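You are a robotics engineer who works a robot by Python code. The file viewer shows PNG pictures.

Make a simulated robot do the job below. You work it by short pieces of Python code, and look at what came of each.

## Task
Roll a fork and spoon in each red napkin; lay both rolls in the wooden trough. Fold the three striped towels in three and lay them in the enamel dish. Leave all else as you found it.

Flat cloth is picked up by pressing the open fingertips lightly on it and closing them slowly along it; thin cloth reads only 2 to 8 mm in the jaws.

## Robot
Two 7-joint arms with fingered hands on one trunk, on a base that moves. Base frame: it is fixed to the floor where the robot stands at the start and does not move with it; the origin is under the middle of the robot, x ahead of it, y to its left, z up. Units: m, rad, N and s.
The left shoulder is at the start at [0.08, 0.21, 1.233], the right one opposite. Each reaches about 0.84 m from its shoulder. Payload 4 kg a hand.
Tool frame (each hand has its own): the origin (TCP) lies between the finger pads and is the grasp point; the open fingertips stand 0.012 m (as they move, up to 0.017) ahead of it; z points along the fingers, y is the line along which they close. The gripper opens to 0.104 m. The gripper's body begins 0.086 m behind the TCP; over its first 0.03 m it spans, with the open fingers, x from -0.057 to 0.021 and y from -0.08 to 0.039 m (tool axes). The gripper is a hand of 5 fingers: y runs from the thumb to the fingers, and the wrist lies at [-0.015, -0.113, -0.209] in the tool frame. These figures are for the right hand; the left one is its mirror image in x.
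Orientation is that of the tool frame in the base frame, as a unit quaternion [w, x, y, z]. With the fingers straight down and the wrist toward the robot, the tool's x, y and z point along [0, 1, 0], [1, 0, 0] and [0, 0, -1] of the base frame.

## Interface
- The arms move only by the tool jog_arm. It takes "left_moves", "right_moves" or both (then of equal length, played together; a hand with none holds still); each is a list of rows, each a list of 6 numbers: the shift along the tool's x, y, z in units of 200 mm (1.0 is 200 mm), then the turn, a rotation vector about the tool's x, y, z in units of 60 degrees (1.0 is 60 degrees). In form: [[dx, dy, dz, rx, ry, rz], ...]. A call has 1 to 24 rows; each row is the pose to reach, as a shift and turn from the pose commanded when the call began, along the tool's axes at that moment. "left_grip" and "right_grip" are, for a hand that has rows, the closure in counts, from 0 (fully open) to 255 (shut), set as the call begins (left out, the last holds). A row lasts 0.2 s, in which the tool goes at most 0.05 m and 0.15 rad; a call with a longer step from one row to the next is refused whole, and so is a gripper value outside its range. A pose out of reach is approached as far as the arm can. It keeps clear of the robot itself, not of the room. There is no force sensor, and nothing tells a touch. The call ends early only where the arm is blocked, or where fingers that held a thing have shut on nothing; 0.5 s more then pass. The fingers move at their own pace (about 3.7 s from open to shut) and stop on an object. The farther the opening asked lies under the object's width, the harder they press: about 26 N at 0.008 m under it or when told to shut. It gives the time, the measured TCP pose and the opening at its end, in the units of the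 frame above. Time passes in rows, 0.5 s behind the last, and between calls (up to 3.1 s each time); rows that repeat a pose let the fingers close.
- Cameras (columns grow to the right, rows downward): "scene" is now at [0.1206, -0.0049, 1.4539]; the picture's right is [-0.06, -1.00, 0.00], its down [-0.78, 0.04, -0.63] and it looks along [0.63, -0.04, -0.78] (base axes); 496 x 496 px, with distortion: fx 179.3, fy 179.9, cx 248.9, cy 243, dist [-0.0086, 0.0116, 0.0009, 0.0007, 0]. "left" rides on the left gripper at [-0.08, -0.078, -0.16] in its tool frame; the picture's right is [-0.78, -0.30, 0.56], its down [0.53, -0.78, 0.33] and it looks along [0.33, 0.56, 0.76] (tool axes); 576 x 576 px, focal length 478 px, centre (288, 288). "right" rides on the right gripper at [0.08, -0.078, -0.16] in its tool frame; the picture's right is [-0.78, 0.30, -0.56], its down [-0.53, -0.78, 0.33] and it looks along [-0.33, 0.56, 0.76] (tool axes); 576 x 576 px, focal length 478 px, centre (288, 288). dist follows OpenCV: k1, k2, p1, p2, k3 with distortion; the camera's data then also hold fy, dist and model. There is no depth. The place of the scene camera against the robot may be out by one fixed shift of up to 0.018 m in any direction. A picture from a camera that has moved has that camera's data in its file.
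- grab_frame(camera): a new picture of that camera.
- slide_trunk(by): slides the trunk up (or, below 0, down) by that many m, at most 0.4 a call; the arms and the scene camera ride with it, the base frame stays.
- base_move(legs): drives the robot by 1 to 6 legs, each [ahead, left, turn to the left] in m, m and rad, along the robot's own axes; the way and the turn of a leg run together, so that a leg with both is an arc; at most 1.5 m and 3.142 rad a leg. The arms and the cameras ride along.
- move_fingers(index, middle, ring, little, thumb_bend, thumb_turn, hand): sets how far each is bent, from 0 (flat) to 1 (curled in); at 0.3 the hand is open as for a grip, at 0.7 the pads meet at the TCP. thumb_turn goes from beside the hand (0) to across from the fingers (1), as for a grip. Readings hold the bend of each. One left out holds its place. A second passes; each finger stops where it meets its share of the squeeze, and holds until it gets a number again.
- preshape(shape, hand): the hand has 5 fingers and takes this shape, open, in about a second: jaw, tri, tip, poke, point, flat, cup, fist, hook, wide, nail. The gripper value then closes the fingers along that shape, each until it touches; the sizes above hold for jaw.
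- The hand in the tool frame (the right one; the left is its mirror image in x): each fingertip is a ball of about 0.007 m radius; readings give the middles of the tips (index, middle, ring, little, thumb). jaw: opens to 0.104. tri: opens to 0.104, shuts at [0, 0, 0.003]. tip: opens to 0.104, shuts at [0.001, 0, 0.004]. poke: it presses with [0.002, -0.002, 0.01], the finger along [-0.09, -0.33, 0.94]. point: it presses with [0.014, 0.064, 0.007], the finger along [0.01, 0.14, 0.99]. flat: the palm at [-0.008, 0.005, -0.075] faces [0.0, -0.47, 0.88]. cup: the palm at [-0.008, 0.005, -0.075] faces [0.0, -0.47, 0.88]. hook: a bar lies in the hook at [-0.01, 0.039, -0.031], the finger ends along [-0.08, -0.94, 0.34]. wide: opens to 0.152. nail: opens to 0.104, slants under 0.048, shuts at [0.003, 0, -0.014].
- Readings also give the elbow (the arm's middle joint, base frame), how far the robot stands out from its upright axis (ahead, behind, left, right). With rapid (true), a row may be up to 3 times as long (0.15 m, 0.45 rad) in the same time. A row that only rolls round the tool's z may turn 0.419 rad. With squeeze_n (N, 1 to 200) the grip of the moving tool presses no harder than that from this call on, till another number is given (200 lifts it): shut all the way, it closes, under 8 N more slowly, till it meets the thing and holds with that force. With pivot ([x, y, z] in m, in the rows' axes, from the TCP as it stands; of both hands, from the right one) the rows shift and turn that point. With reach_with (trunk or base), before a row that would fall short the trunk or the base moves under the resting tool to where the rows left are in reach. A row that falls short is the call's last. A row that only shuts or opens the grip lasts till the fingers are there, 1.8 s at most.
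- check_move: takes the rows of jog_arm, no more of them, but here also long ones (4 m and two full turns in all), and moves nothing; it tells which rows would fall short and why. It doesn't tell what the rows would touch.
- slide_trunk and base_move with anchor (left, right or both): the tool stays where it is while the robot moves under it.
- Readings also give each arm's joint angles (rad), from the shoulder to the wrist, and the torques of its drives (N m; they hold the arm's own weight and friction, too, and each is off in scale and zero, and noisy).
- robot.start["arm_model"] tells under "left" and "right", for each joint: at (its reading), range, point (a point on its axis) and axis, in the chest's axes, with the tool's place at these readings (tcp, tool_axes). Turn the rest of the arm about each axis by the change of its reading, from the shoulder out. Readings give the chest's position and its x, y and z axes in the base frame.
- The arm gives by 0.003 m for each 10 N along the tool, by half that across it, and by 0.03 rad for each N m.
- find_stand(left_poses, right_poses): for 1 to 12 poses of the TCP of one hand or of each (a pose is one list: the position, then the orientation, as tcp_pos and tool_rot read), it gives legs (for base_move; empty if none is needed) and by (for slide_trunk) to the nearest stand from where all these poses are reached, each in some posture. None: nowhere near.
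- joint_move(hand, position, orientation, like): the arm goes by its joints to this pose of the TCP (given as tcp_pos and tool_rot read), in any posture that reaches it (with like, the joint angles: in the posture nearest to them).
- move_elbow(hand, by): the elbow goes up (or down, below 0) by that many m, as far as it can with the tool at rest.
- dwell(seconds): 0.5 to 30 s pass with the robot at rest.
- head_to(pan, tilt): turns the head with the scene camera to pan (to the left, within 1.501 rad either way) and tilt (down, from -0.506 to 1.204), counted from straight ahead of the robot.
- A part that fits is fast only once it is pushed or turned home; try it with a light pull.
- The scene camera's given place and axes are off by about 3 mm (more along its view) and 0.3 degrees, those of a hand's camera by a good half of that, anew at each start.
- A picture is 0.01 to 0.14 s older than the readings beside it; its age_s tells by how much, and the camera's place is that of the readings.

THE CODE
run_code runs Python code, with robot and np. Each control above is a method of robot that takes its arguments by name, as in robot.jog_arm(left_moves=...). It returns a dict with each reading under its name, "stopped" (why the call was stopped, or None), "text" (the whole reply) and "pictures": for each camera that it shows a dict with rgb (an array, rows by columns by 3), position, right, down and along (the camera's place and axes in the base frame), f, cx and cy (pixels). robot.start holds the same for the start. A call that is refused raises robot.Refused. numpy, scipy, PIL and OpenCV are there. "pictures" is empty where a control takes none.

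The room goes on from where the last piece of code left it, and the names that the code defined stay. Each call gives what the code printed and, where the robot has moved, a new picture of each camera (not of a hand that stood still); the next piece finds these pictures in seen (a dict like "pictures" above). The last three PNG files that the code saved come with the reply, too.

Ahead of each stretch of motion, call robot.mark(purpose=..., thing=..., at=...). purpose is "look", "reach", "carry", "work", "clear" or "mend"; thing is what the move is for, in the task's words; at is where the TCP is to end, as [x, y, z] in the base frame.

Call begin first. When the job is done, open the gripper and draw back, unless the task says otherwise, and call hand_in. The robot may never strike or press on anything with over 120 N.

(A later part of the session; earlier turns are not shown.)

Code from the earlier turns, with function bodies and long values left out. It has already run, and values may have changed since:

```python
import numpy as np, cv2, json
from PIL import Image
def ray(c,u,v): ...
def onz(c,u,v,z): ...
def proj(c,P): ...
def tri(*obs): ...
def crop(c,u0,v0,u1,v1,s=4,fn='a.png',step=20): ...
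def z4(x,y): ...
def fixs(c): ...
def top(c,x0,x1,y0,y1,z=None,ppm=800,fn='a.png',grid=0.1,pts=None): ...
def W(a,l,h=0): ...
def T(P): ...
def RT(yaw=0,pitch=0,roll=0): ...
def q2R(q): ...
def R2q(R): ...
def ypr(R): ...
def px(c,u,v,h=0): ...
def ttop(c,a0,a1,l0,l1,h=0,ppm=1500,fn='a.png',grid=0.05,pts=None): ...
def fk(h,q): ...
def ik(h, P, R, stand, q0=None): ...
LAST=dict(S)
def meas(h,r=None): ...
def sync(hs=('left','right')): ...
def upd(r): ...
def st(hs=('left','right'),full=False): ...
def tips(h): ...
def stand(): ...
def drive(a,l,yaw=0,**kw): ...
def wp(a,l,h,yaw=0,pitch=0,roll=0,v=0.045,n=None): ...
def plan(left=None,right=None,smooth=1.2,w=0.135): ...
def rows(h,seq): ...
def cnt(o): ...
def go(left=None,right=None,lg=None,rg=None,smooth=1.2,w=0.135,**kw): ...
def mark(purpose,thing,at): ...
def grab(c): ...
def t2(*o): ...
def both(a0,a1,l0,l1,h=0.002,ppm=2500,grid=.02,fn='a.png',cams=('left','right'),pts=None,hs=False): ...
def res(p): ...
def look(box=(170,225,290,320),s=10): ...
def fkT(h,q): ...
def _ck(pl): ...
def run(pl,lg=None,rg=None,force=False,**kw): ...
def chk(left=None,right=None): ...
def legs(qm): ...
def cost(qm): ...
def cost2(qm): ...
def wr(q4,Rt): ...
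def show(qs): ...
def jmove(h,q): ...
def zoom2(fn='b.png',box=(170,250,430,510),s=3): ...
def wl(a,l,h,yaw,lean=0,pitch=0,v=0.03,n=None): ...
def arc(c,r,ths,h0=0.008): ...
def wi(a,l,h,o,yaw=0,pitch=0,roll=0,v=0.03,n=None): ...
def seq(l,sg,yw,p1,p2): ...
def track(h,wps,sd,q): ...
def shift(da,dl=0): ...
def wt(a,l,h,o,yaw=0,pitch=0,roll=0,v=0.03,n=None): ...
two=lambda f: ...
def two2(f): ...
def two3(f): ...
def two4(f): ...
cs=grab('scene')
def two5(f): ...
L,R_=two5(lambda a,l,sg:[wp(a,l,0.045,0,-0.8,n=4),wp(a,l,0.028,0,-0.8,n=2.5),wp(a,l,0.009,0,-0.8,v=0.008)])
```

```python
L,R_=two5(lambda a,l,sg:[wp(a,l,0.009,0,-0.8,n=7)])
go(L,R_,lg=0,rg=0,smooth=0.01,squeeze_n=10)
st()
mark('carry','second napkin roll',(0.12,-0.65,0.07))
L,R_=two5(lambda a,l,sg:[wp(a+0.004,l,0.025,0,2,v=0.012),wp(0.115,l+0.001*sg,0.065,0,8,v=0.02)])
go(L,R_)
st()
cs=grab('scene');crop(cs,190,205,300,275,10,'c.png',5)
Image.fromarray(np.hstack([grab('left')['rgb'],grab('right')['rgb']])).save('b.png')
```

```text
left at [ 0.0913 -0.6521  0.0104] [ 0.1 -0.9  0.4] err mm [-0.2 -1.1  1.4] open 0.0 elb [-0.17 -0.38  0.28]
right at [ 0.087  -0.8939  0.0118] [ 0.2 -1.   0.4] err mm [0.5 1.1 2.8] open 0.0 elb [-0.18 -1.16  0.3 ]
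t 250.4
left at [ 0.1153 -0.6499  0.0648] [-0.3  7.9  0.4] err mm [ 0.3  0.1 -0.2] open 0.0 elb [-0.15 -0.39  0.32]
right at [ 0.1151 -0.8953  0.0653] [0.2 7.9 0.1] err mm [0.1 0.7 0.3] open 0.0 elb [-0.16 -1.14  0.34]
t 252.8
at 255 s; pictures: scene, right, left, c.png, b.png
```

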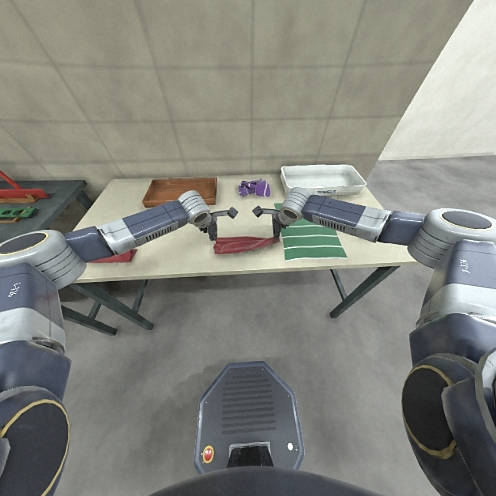

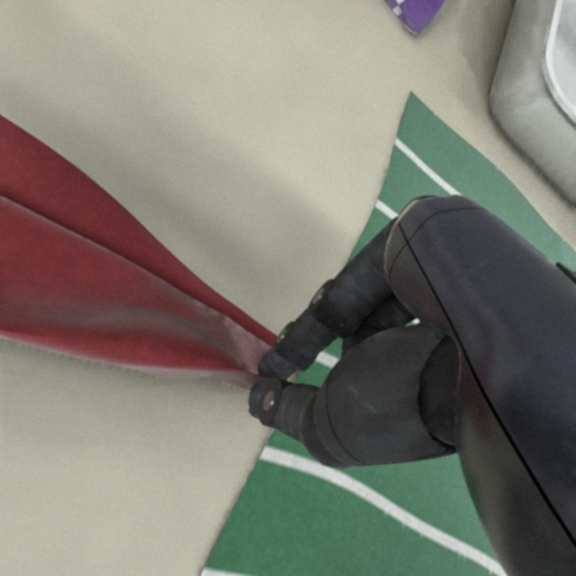

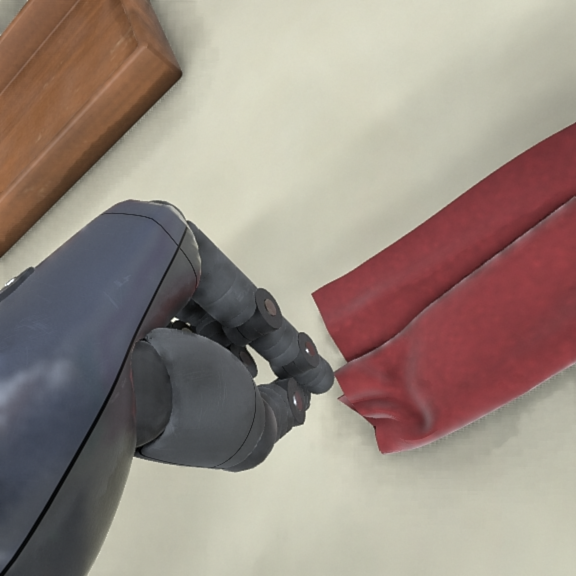

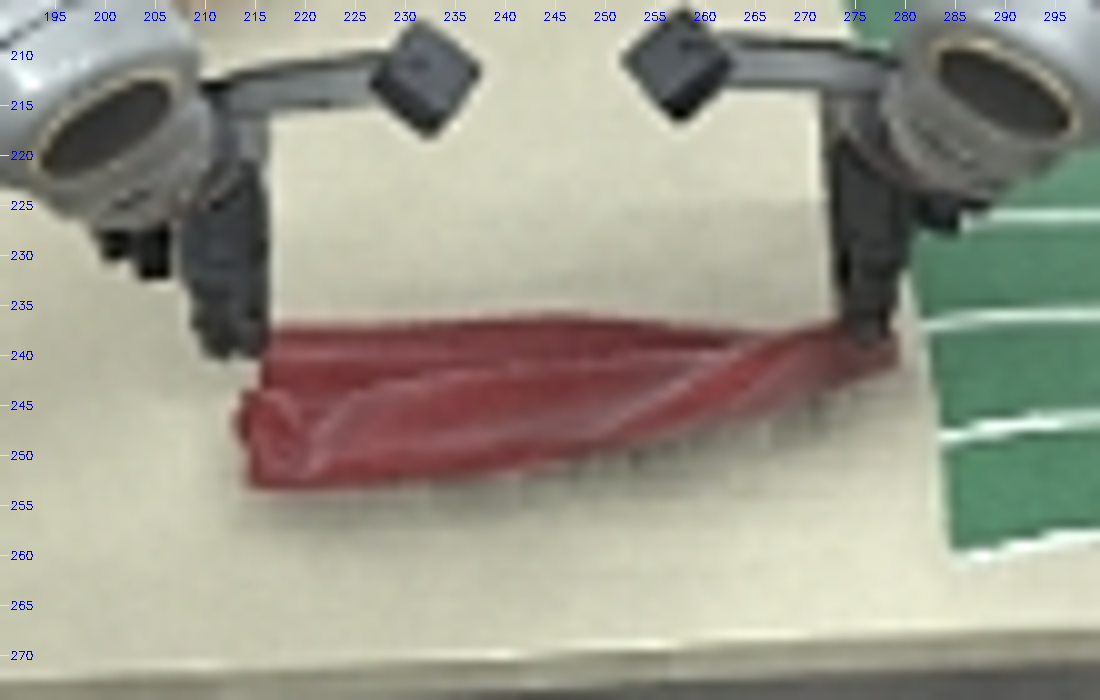

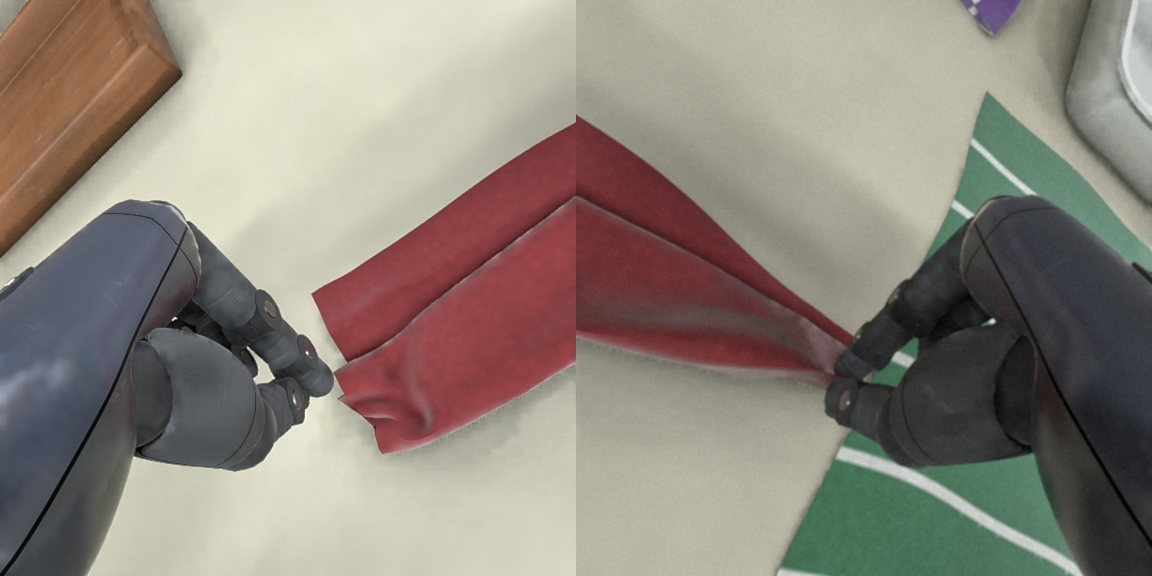

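```python
print(tips('left')[[0,4]],tips('right')[[0,4]]);print(LAST['left_fingertips'],LAST['left_bend'],LAST['right_bend'])
cl=grab('left')
ttop(cl,0.04,0.2,-0.76,-0.6,0.01,5000,'a.png',0.02)
crop(cl,280,260,500,480,4,'b.png',20)
```

```text
[[ 0.1141 -0.6546  0.0628]
 [ 0.1134 -0.6432  0.0644]] [[ 0.1191 -0.8932  0.0606]
 [ 0.1057 -0.8961  0.0626]]
[[-0.0047, -0.0009, 0.0021], [0.0088, -0.0034, -0.0481], [0.025, -0.0073, -0.0557], [0.0365, -0.008, -0.0626], [0.0067, -0.0018, 0.0007]] [0.71, 0.93, 0.95, 0.97, 0.7, 1.0] [0.69, 1.0, 1.0, 1.0, 0.7, 1.0]
at 257 s; pictures: a.png, b.png
```

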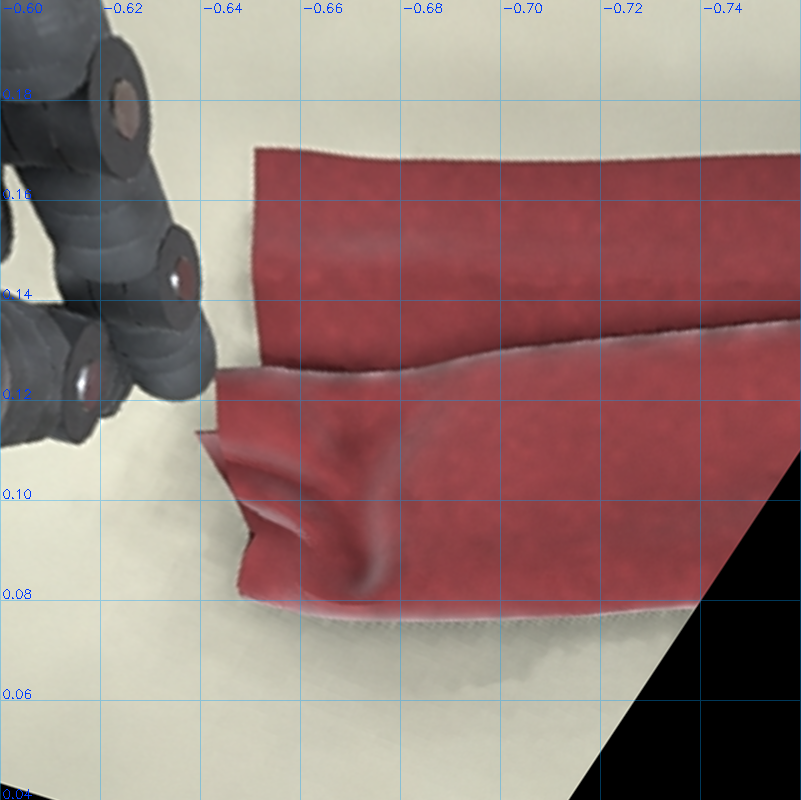

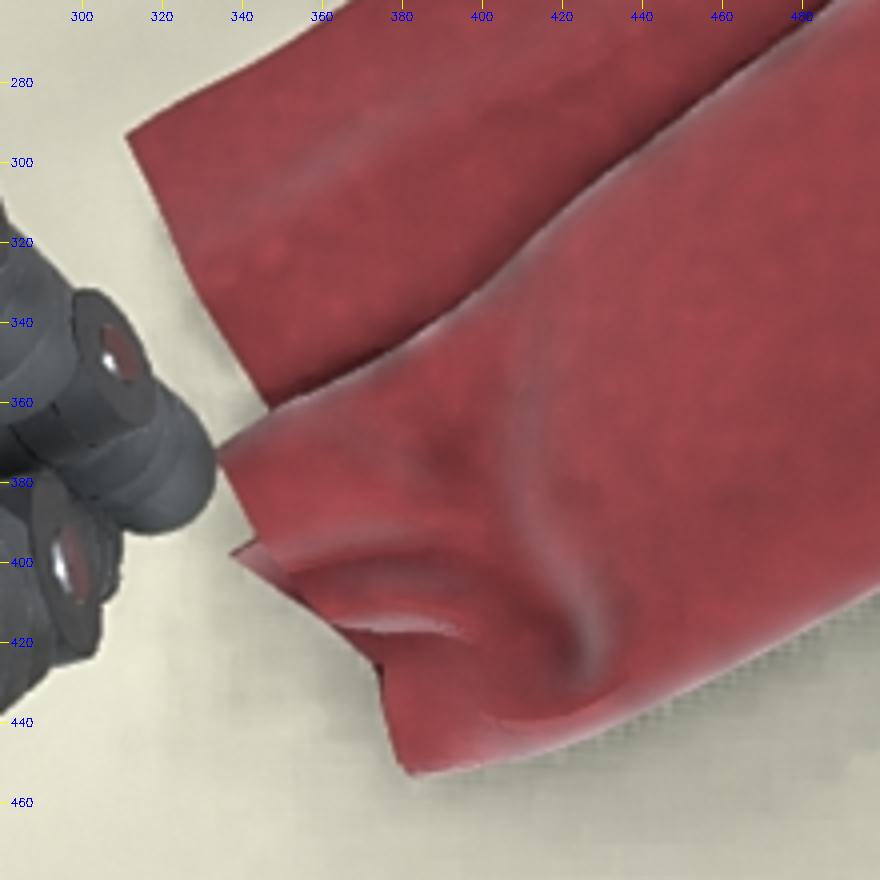

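```python
mark('mend','second napkin roll, left end',(0.101,-0.661,0.007))
go([wp(0.108,-0.656,0.05,-5,2,n=3),wp(0.101,-0.661,0.028,-8,-0.8,n=3),wp(0.101,-0.661,0.0075,-8,-0.8,v=0.008)],None,lg=0.027)
st(('left',));print(tips('left')[[0,4]])
cl=grab('left')
ttop(cl,0.04,0.2,-0.76,-0.6,0.005,5000,'a.png',0.02)
```

```text
left at [ 0.101  -0.6615  0.0101] [-8.  -0.9  0.1] err mm [-0.  -0.5  2.6] open 0.0208 elb [-0.17 -0.38  0.28]
t 260.3
[[ 0.1118 -0.664   0.0085]
 [ 0.0894 -0.6595  0.0092]]
at 260 s; pictures: scene, left, a.png
```

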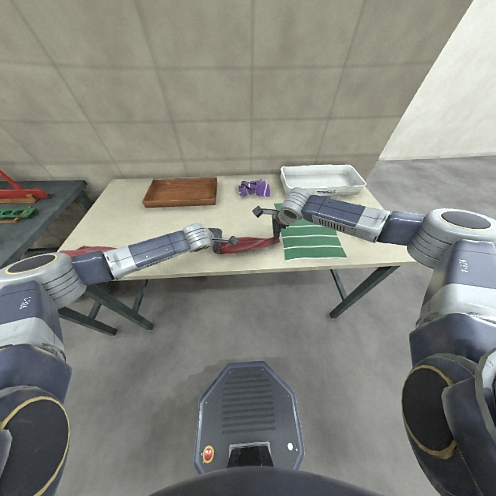

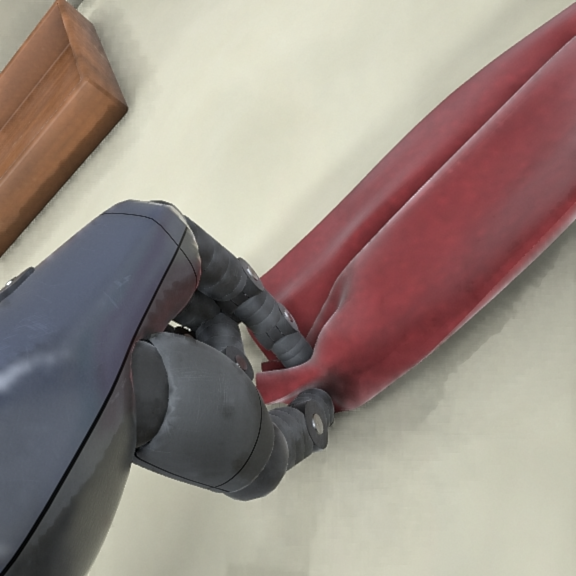

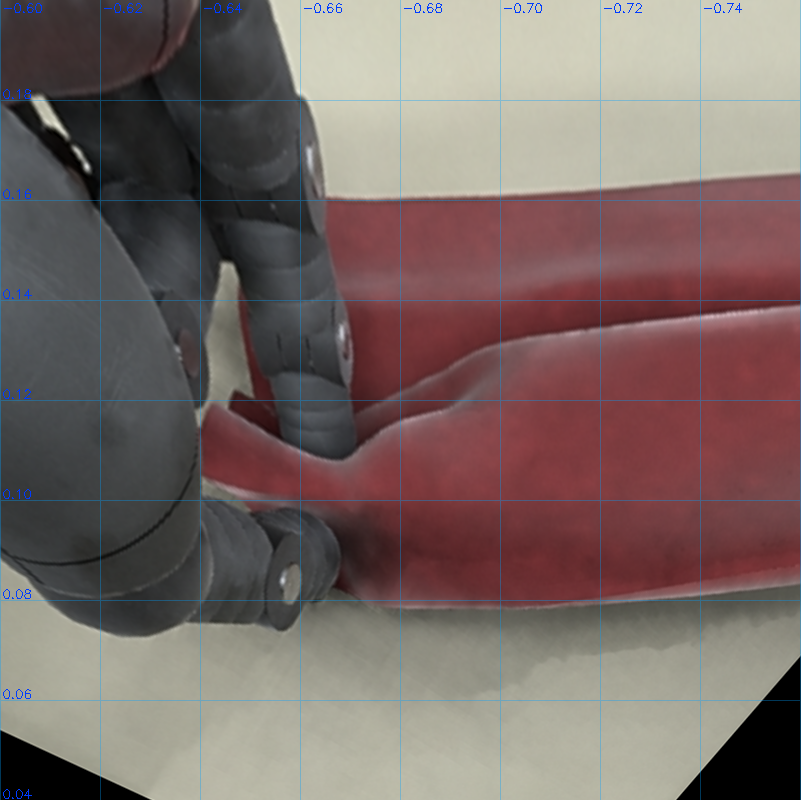

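```python
go([wp(0.101,-0.661,0.0085,-8,-0.8,n=5)],None,lg=0,smooth=0.01,squeeze_n=10)
st(('left',));print(tips('left')[[0,4]])
mark('carry','second napkin roll',(0.115,-0.658,0.065))
go([wp(0.104,-0.661,0.025,-6,2,v=0.012),wp(0.115,-0.659,0.065,0,8,v=0.02)],None)
st();print(tips('left')[[0,4]])
cs=grab('scene');crop(cs,190,205,300,275,10,'c.png',5)
Image.fromarray(np.hstack([grab('left')['rgb'],grab('right')['rgb']])).save('b.png')
```

```text
left at [ 0.1017 -0.6615  0.0106] [-8.  -0.9  0.1] err mm [ 0.7 -0.5  2.1] open 0.0103 elb [-0.17 -0.38  0.28]
t 262.3
[[ 0.1083 -0.6639  0.0073]
 [ 0.0927 -0.6612  0.0087]]
left at [ 0.1149 -0.6595  0.0645] [-0.1  7.9  0.3] err mm [-0.1 -0.5 -0.5] open 0.0043 elb [-0.14 -0.4   0.32]
right at [ 0.1152 -0.8955  0.0655] [0.2 7.8 0.1] err mm [0.2 0.5 0.5] open 0.0 elb [-0.16 -1.14  0.34]
t 263.8
[[ 0.1209 -0.6606  0.0605]
 [ 0.1057 -0.6588  0.0641]]
at 264 s; pictures: scene, left, c.png, b.png
```

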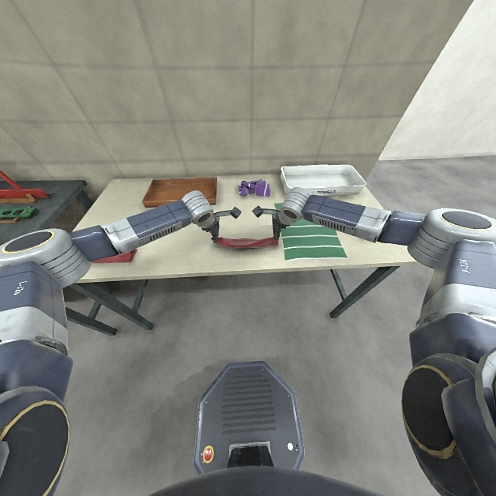

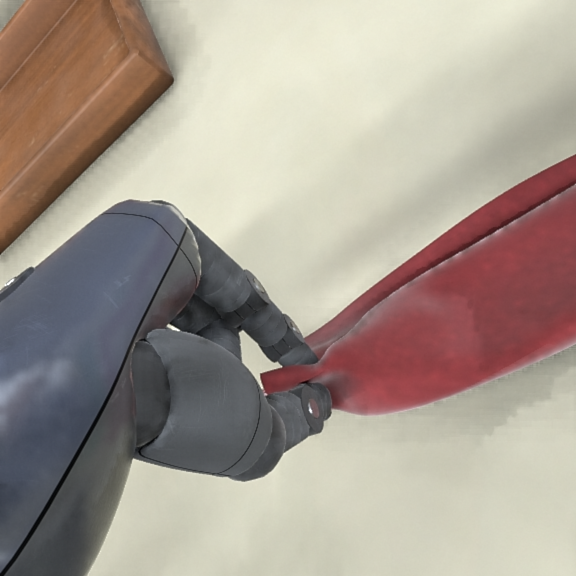

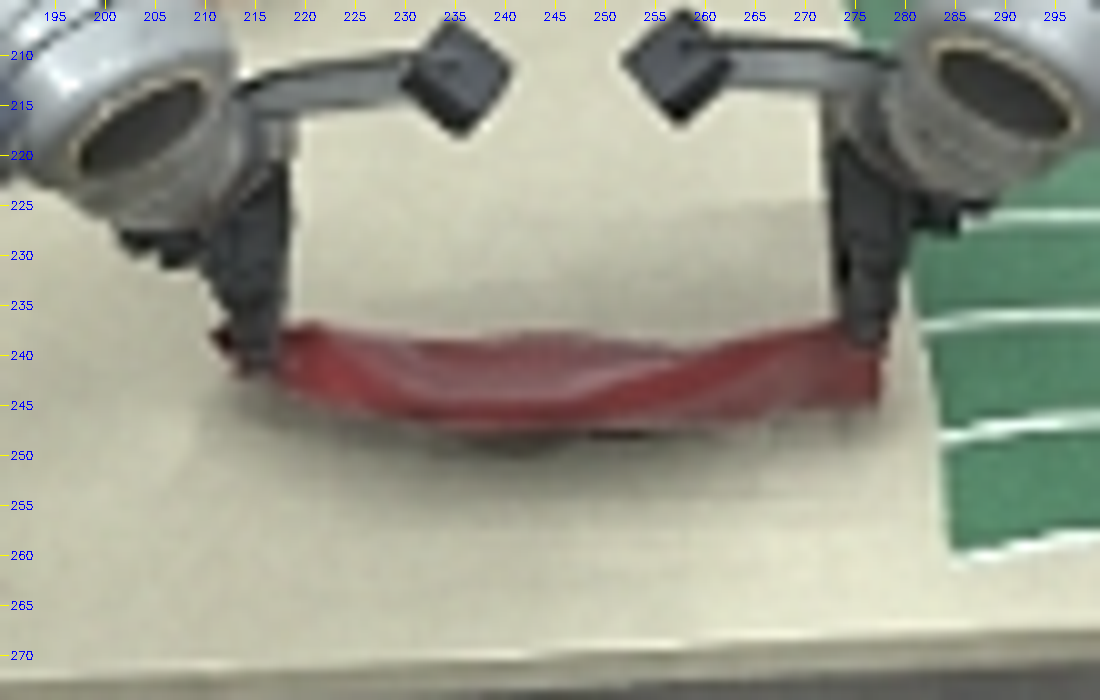

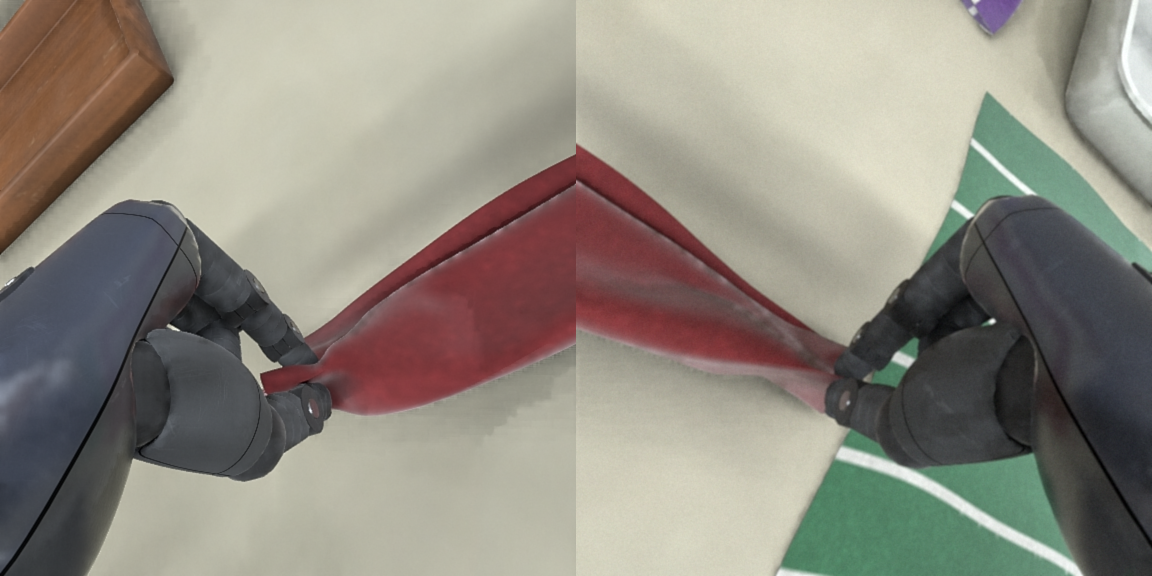

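```python
mark('work','second napkin roll, last turn',(0.085,-0.659,0.016))
def two6(f): return f(-0.659,1),f(-0.896,-1)
L,R_=two6(lambda l,sg:[wp(0.102,l,0.048,-3*sg,-8,v=0.015),wp(0.088,l,0.028,-6*sg,-22,v=0.015),wp(0.074,l,0.016,-8*sg,-30,v=0.012)])
go(L,R_)
st()
cs=grab('scene');crop(cs,190,205,300,275,10,'c.png',5)
both(0.02,0.22,-0.93,-0.6,0.002,2000,0.02,'a.png',hs=True)
```

```text
left at [ 0.0732 -0.6597  0.0154] [ -8.1 -29.9   0.2] err mm [-0.8 -0.7 -0.6] open 0.0043 elb [-0.24 -0.35  0.22]
right at [ 0.0741 -0.8952  0.0162] [  8.1 -29.9   0.3] err mm [0.1 0.8 0.2] open 0.0 elb [-0.28 -1.19  0.22]
t 265.7
at 266 s; pictures: scene, right, left, c.png, a.png
```

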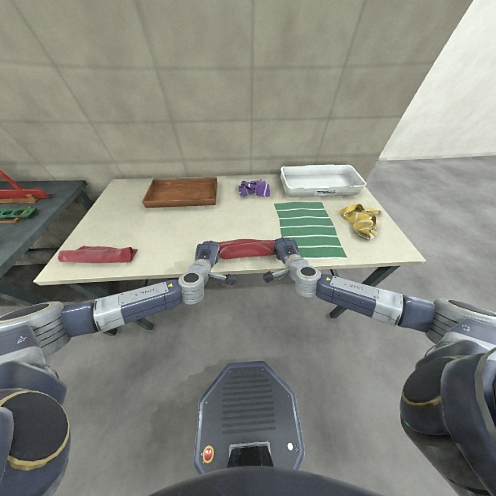

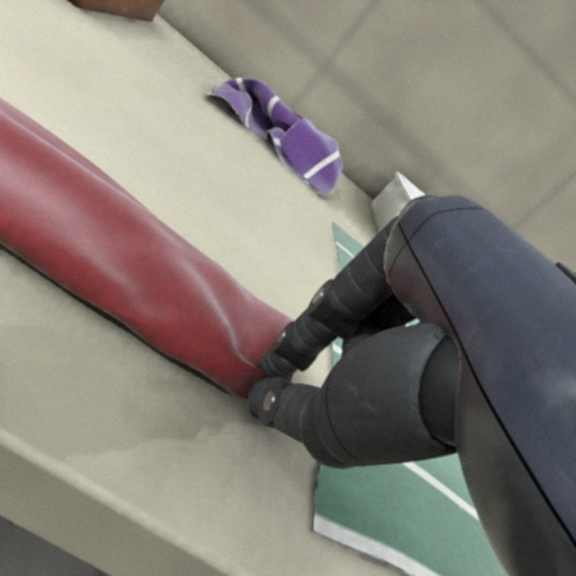

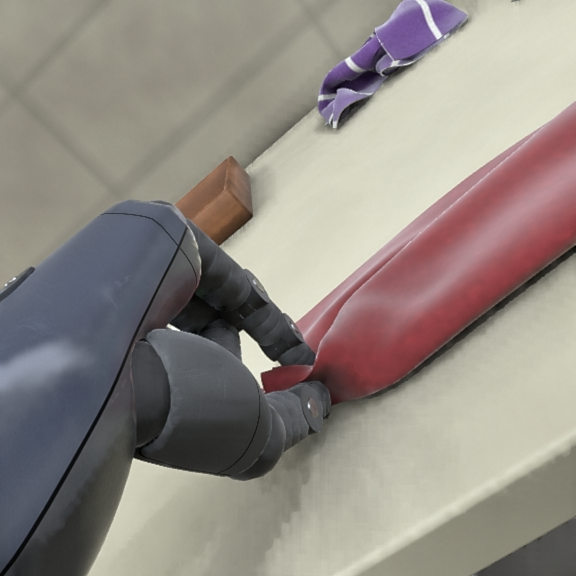

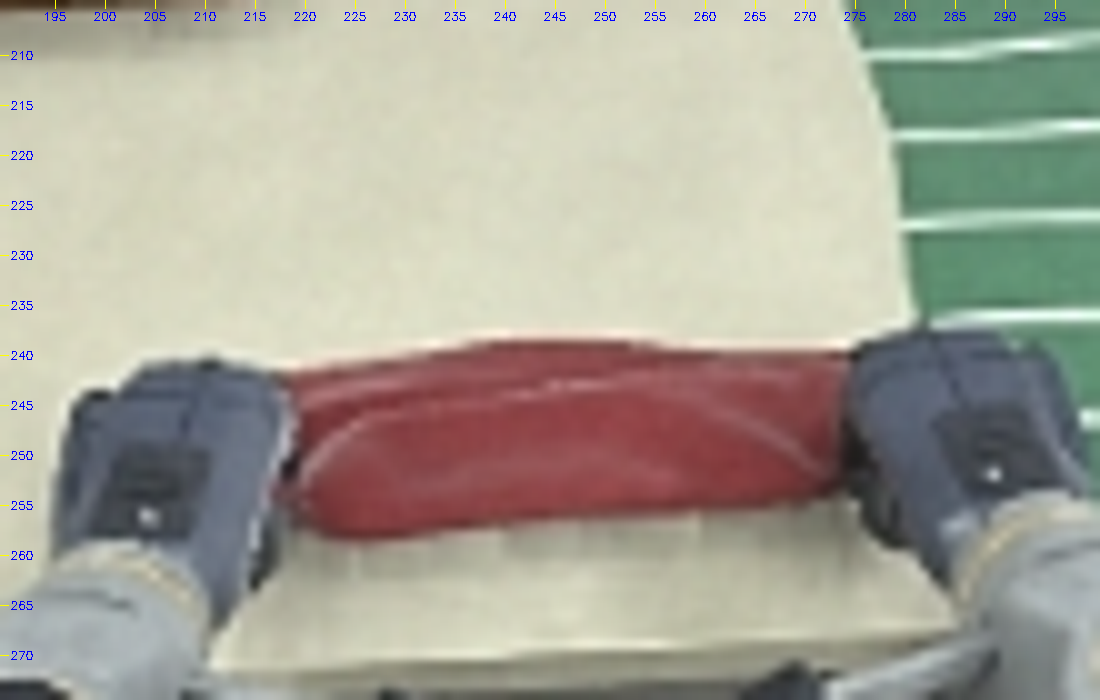

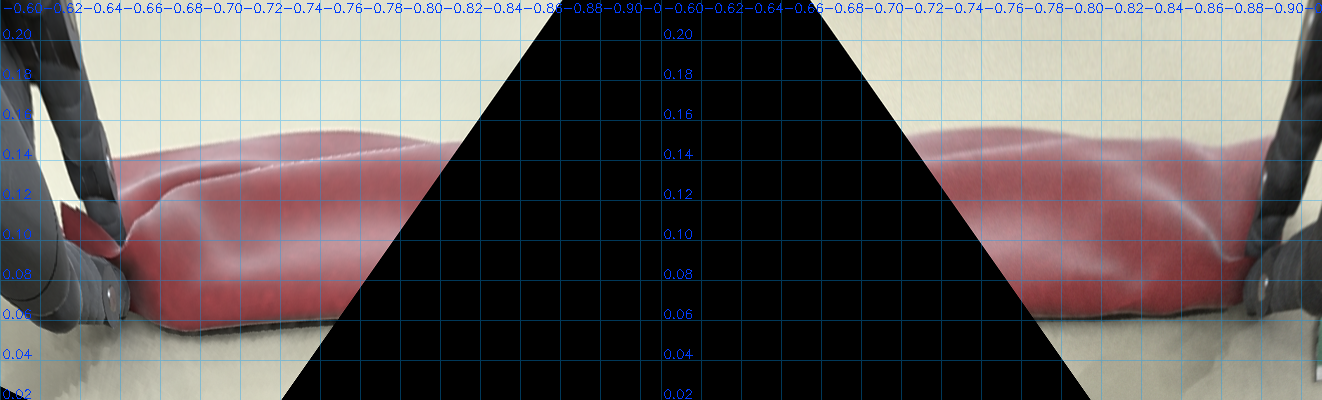

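```python
mark('reach','second red napkin, tail edge',(0.115,-0.66,0.055))
L,R_=two6(lambda l,sg:[wp(0.074,l,0.018,-8*sg,-18,n=2.5),wp(0.078,l,0.028,-6*sg,-8,n=2),wp(0.088,l,0.052,-4*sg,-0.8,n=2),wp(0.112,l,0.056,-4*sg,-0.8,n=1.5)])
go(L,R_,lg=0.04,rg=0.04,smooth=0.8)
st()
cs=grab('scene');crop(cs,190,205,300,275,10,'c.png',5)
both(0.02,0.22,-0.93,-0.6,0.002,2000,0.02,'a.png',hs=True)
```

```text
left at [ 0.1122 -0.6591  0.0557] [-4.3 -0.6 -0. ] err mm [ 0.2 -0.1 -0.3] open 0.0395 elb [-0.15 -0.38  0.32]
right at [ 0.1124 -0.8959  0.0568] [ 4.  -0.9 -0.2] err mm [0.4 0.1 0.8] open 0.042 elb [-0.17 -1.16  0.35]
t 267.9
at 268 s; pictures: scene, right, left, c.png, a.png
```

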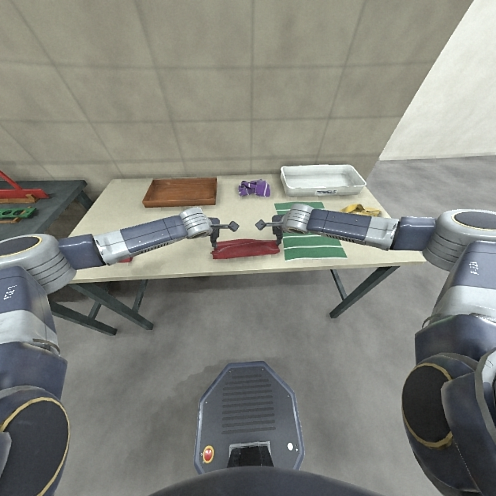

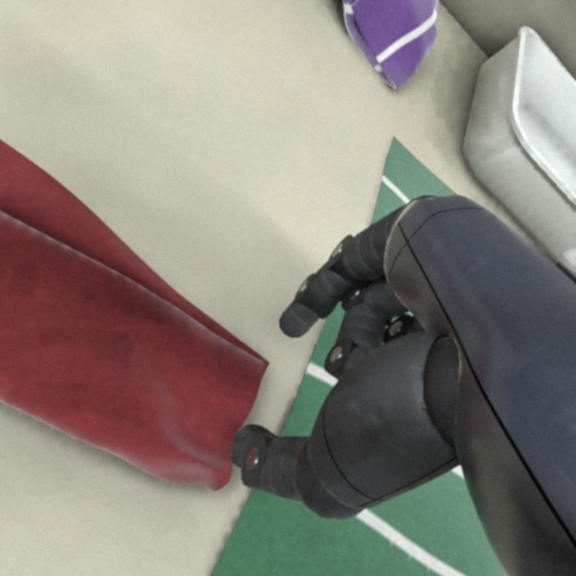

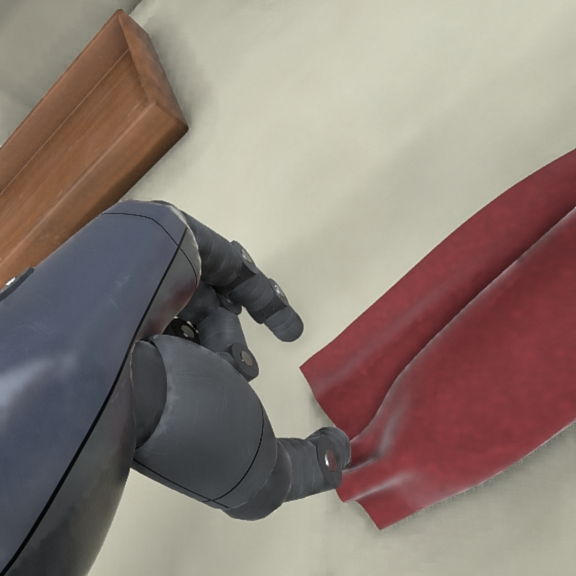

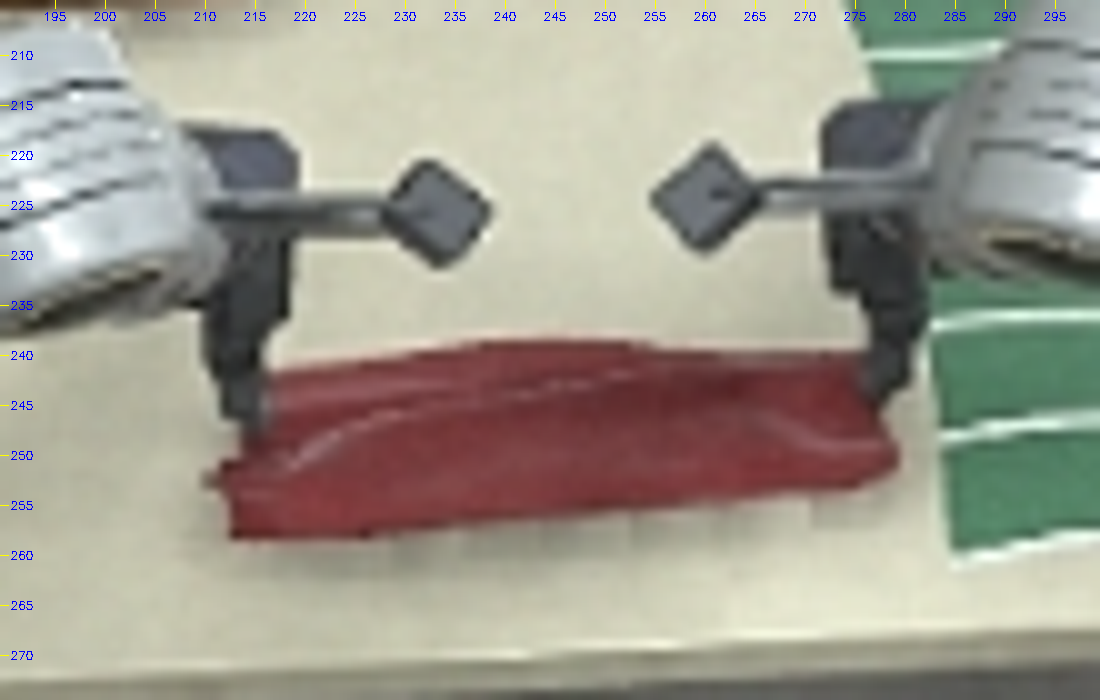

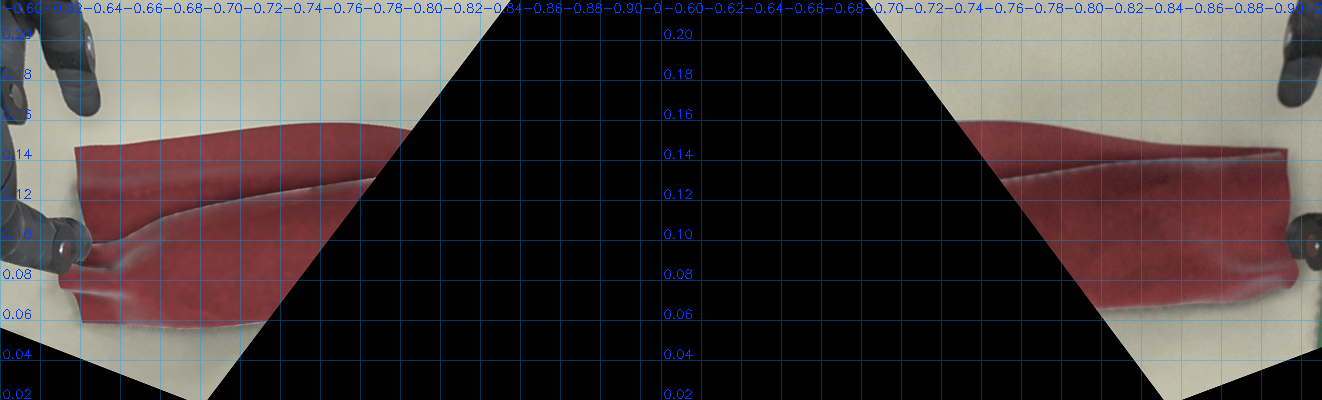

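```python
sync()
mark('work','second red napkin, tail edge',(0.12,-0.654,0.008))
def lev(o,dh): return np.degrees(np.arcsin((dh-0.001)/(o+0.013)))
oL,oR=0.036,0.015
L=[wi(0.143,-0.656,0.035,oL,-4,0,n=4.5),wi(0.143,-0.656,0.018,oL,-4,lev(oL,0.001),n=2),wi(0.143,-0.656,0.004,oL,-4,lev(oL,0.001),v=0.007)]
R_=[wi(0.144,-0.895,0.035,oR,4,0,n=4.5),wi(0.144,-0.895,0.018,oR,4,lev(oR,0.001),n=2),wi(0.144,-0.895,0.004,oR,4,lev(oR,0.001),v=0.007)]
go(L,R_,lg=oL,rg=oR)
st();print(tips('left')[[0,4]],tips('right')[[0,4]])
both(0.02,0.22,-0.93,-0.6,0.002,2000,0.02,'a.png',hs=True)
```

```text
left at [ 0.1176 -0.6549  0.012 ] [-3.8 -0.2 -0.1] err mm [-0.9 -0.6  4. ] open 0.0355 elb [-0.16 -0.39  0.3 ]
right at [ 0.1286 -0.8955  0.012 ] [4.1 0.3 0.2] err mm [-1.4  0.5  4. ] open 0.0145 elb [-0.16 -1.14  0.33]
t 270.1
[[ 0.1426 -0.6577  0.0074]
 [ 0.0919 -0.6536  0.0091]] [[ 0.1427 -0.8941  0.008 ]
 [ 0.1129 -0.897   0.009 ]]
at 270 s; pictures: scene, right, left, a.png
```

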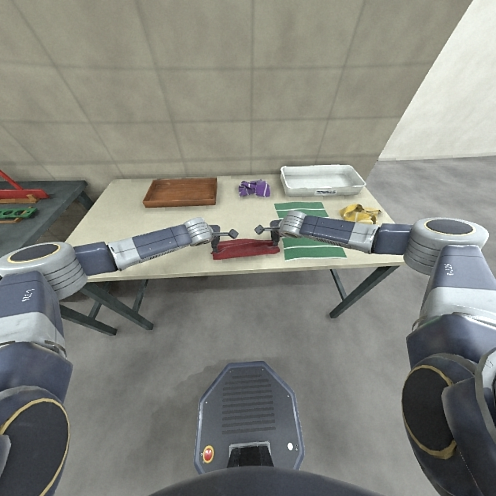

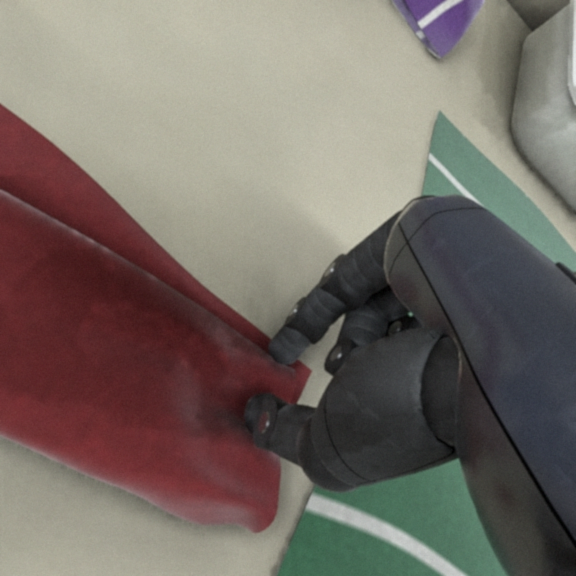

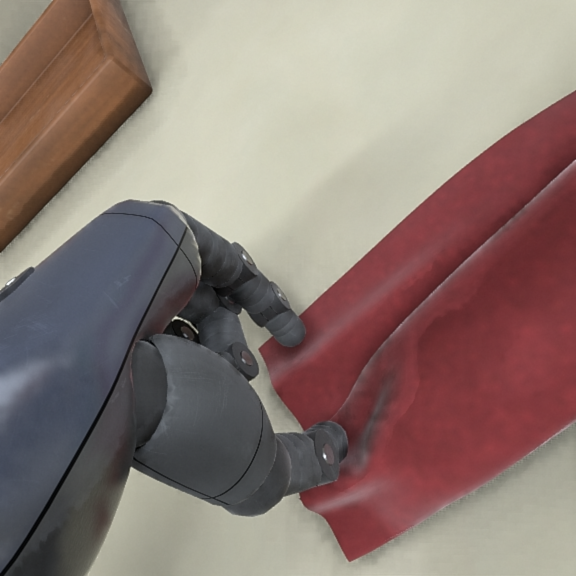

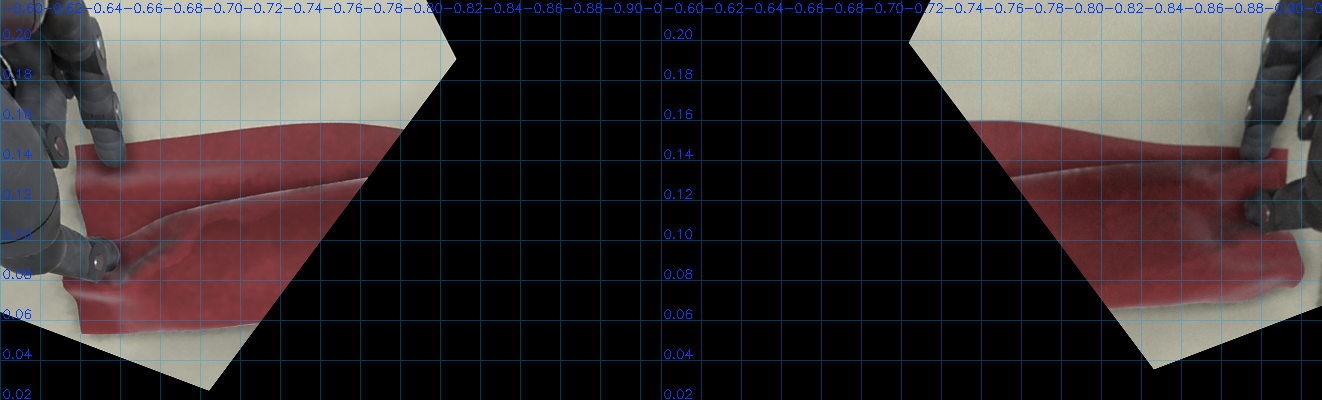

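```python
L=[wi(0.143,-0.656,0.004,0.072,-4,lev(0.072,0.001),n=6.4),wi(0.143,-0.656,0.004,0.072,-4,lev(0.072,0.001),n=4.8)]
R_=[wi(0.144,-0.895,0.004,0.051,4,lev(0.051,0.001),n=6.4),wi(0.144,-0.895,0.004,0.078,4,lev(0.078,0.001),n=4.8)]
go(L,R_,lg=0.072,rg=0.078,smooth=0.3)
st();print(tips('left')[[0,4]],tips('right')[[0,4]])
both(0.0,0.2,-0.93,-0.6,0.002,2000,0.02,'a.png',hs=True)
cs=grab('scene');crop(cs,190,215,300,285,10,'c.png',5)
```

```text
left at [ 0.1    -0.6542  0.0108] [-3.8  0.3 -0.2] err mm [-0.6 -1.2  2.8] open 0.069 elb [-0.16 -0.38  0.3 ]
right at [ 0.0989 -0.8973  0.0104] [4.3 0.5 0.3] err mm [0.3 0.9 2.4] open 0.0785 elb [-0.17 -1.15  0.33]
t 273.1
[[ 0.1429 -0.6568  0.007 ]
 [ 0.057  -0.6513  0.0073]] [[ 0.144  -0.894   0.0057]
 [ 0.0512 -0.9008  0.0077]]
at 273 s; pictures: scene, right, left, a.png, c.png
```

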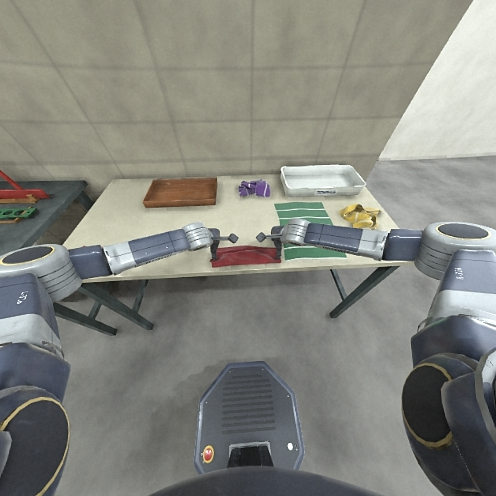

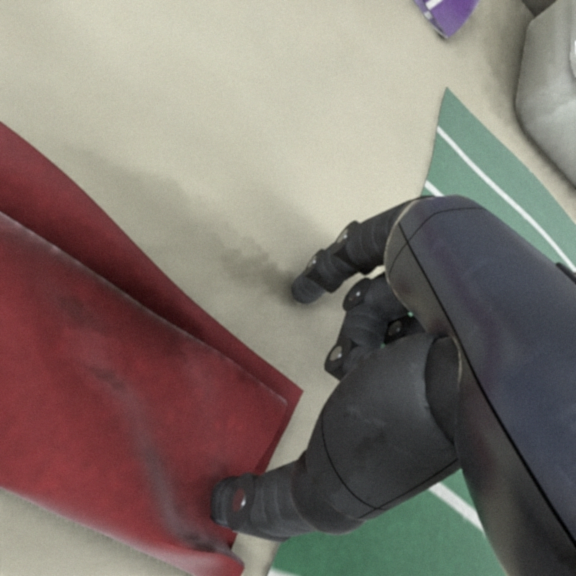

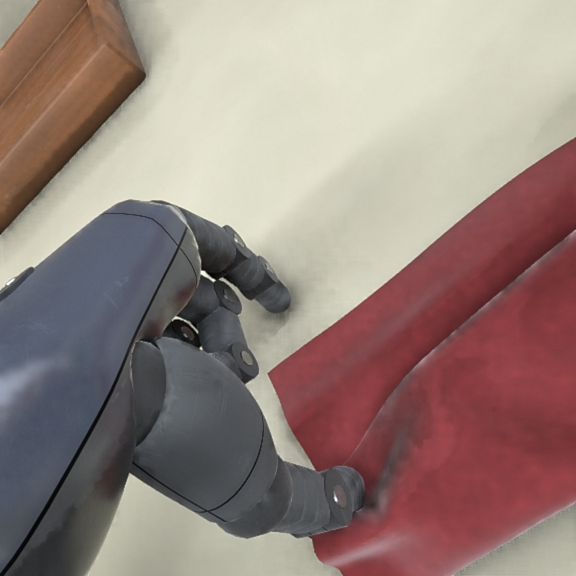

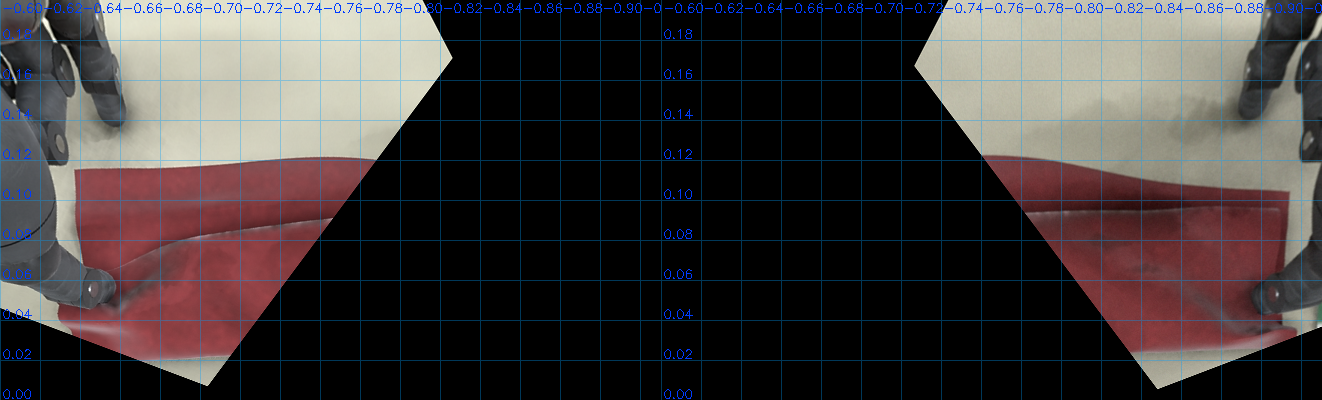

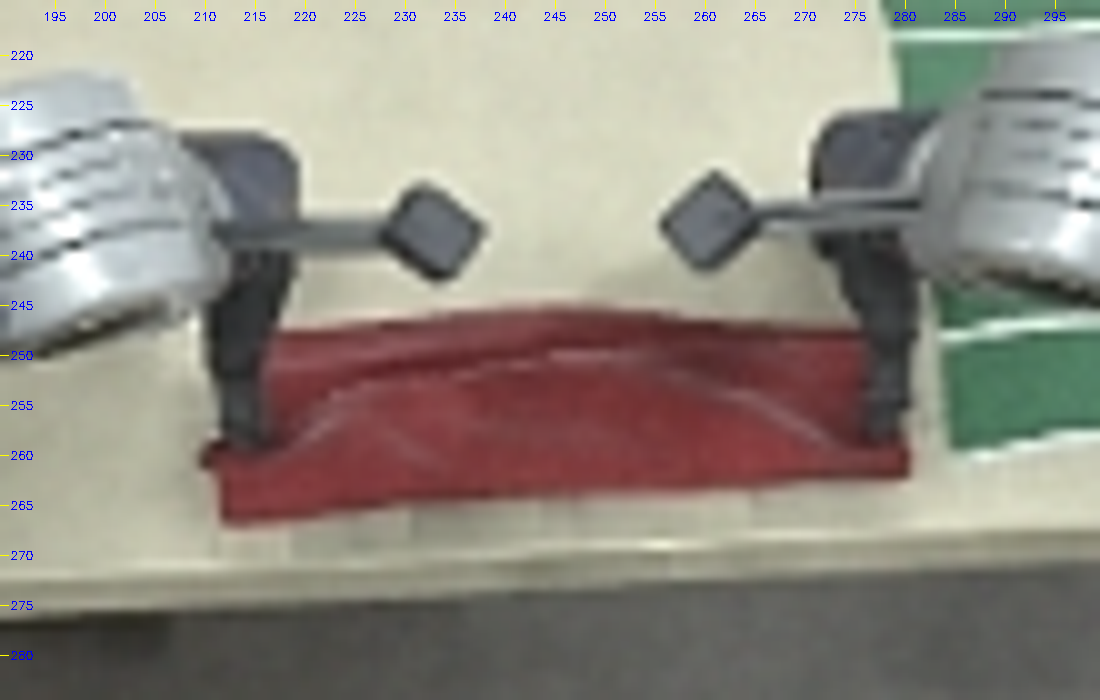

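```python
mark('mend','second napkin roll, far edge',(0.087,-0.655,0.007))
L=[wp(0.099,-0.654,0.024,-4,-0.8,n=2),wp(0.087,-0.655,0.025,-4,-0.8,n=5),wp(0.087,-0.655,0.02,-4,-0.8,n=2.5),wp(0.087,-0.655,0.007,-4,-0.8,v=0.007)]
R_=[wp(0.098,-0.897,0.024,4,-0.8,n=2),wp(0.082,-0.895,0.025,4,-0.8,n=5),wp(0.082,-0.895,0.02,4,-0.8,n=2.5),wp(0.082,-0.895,0.007,4,-0.8,v=0.007)]
go(L[:1],R_[:1],smooth=0.3)
go(L[1:],R_[1:],lg=0.037,rg=0.028,smooth=0.8)
st();print(tips('left')[[0,4]],tips('right')[[0,4]])
both(0.0,0.2,-0.93,-0.6,0.002,2000,0.02,'a.png',hs=True)
```

```text
left at [ 0.0864 -0.6559  0.0117] [-3.8 -0.6 -0.1] err mm [-0.6 -0.9  4.7] open 0.037 elb [-0.16 -0.38  0.29]
right at [ 0.0809 -0.8941  0.0116] [ 4.3 -0.5  0.3] err mm [-1.1  0.9  4.6] open 0.0302 elb [-0.18 -1.16  0.32]
t 276.8
[[ 0.1109 -0.6596  0.0072]
 [ 0.0606 -0.6537  0.0083]] [[ 0.1019 -0.8926  0.0078]
 [ 0.0592 -0.8962  0.0092]]
at 277 s; pictures: scene, right, left, a.png
```

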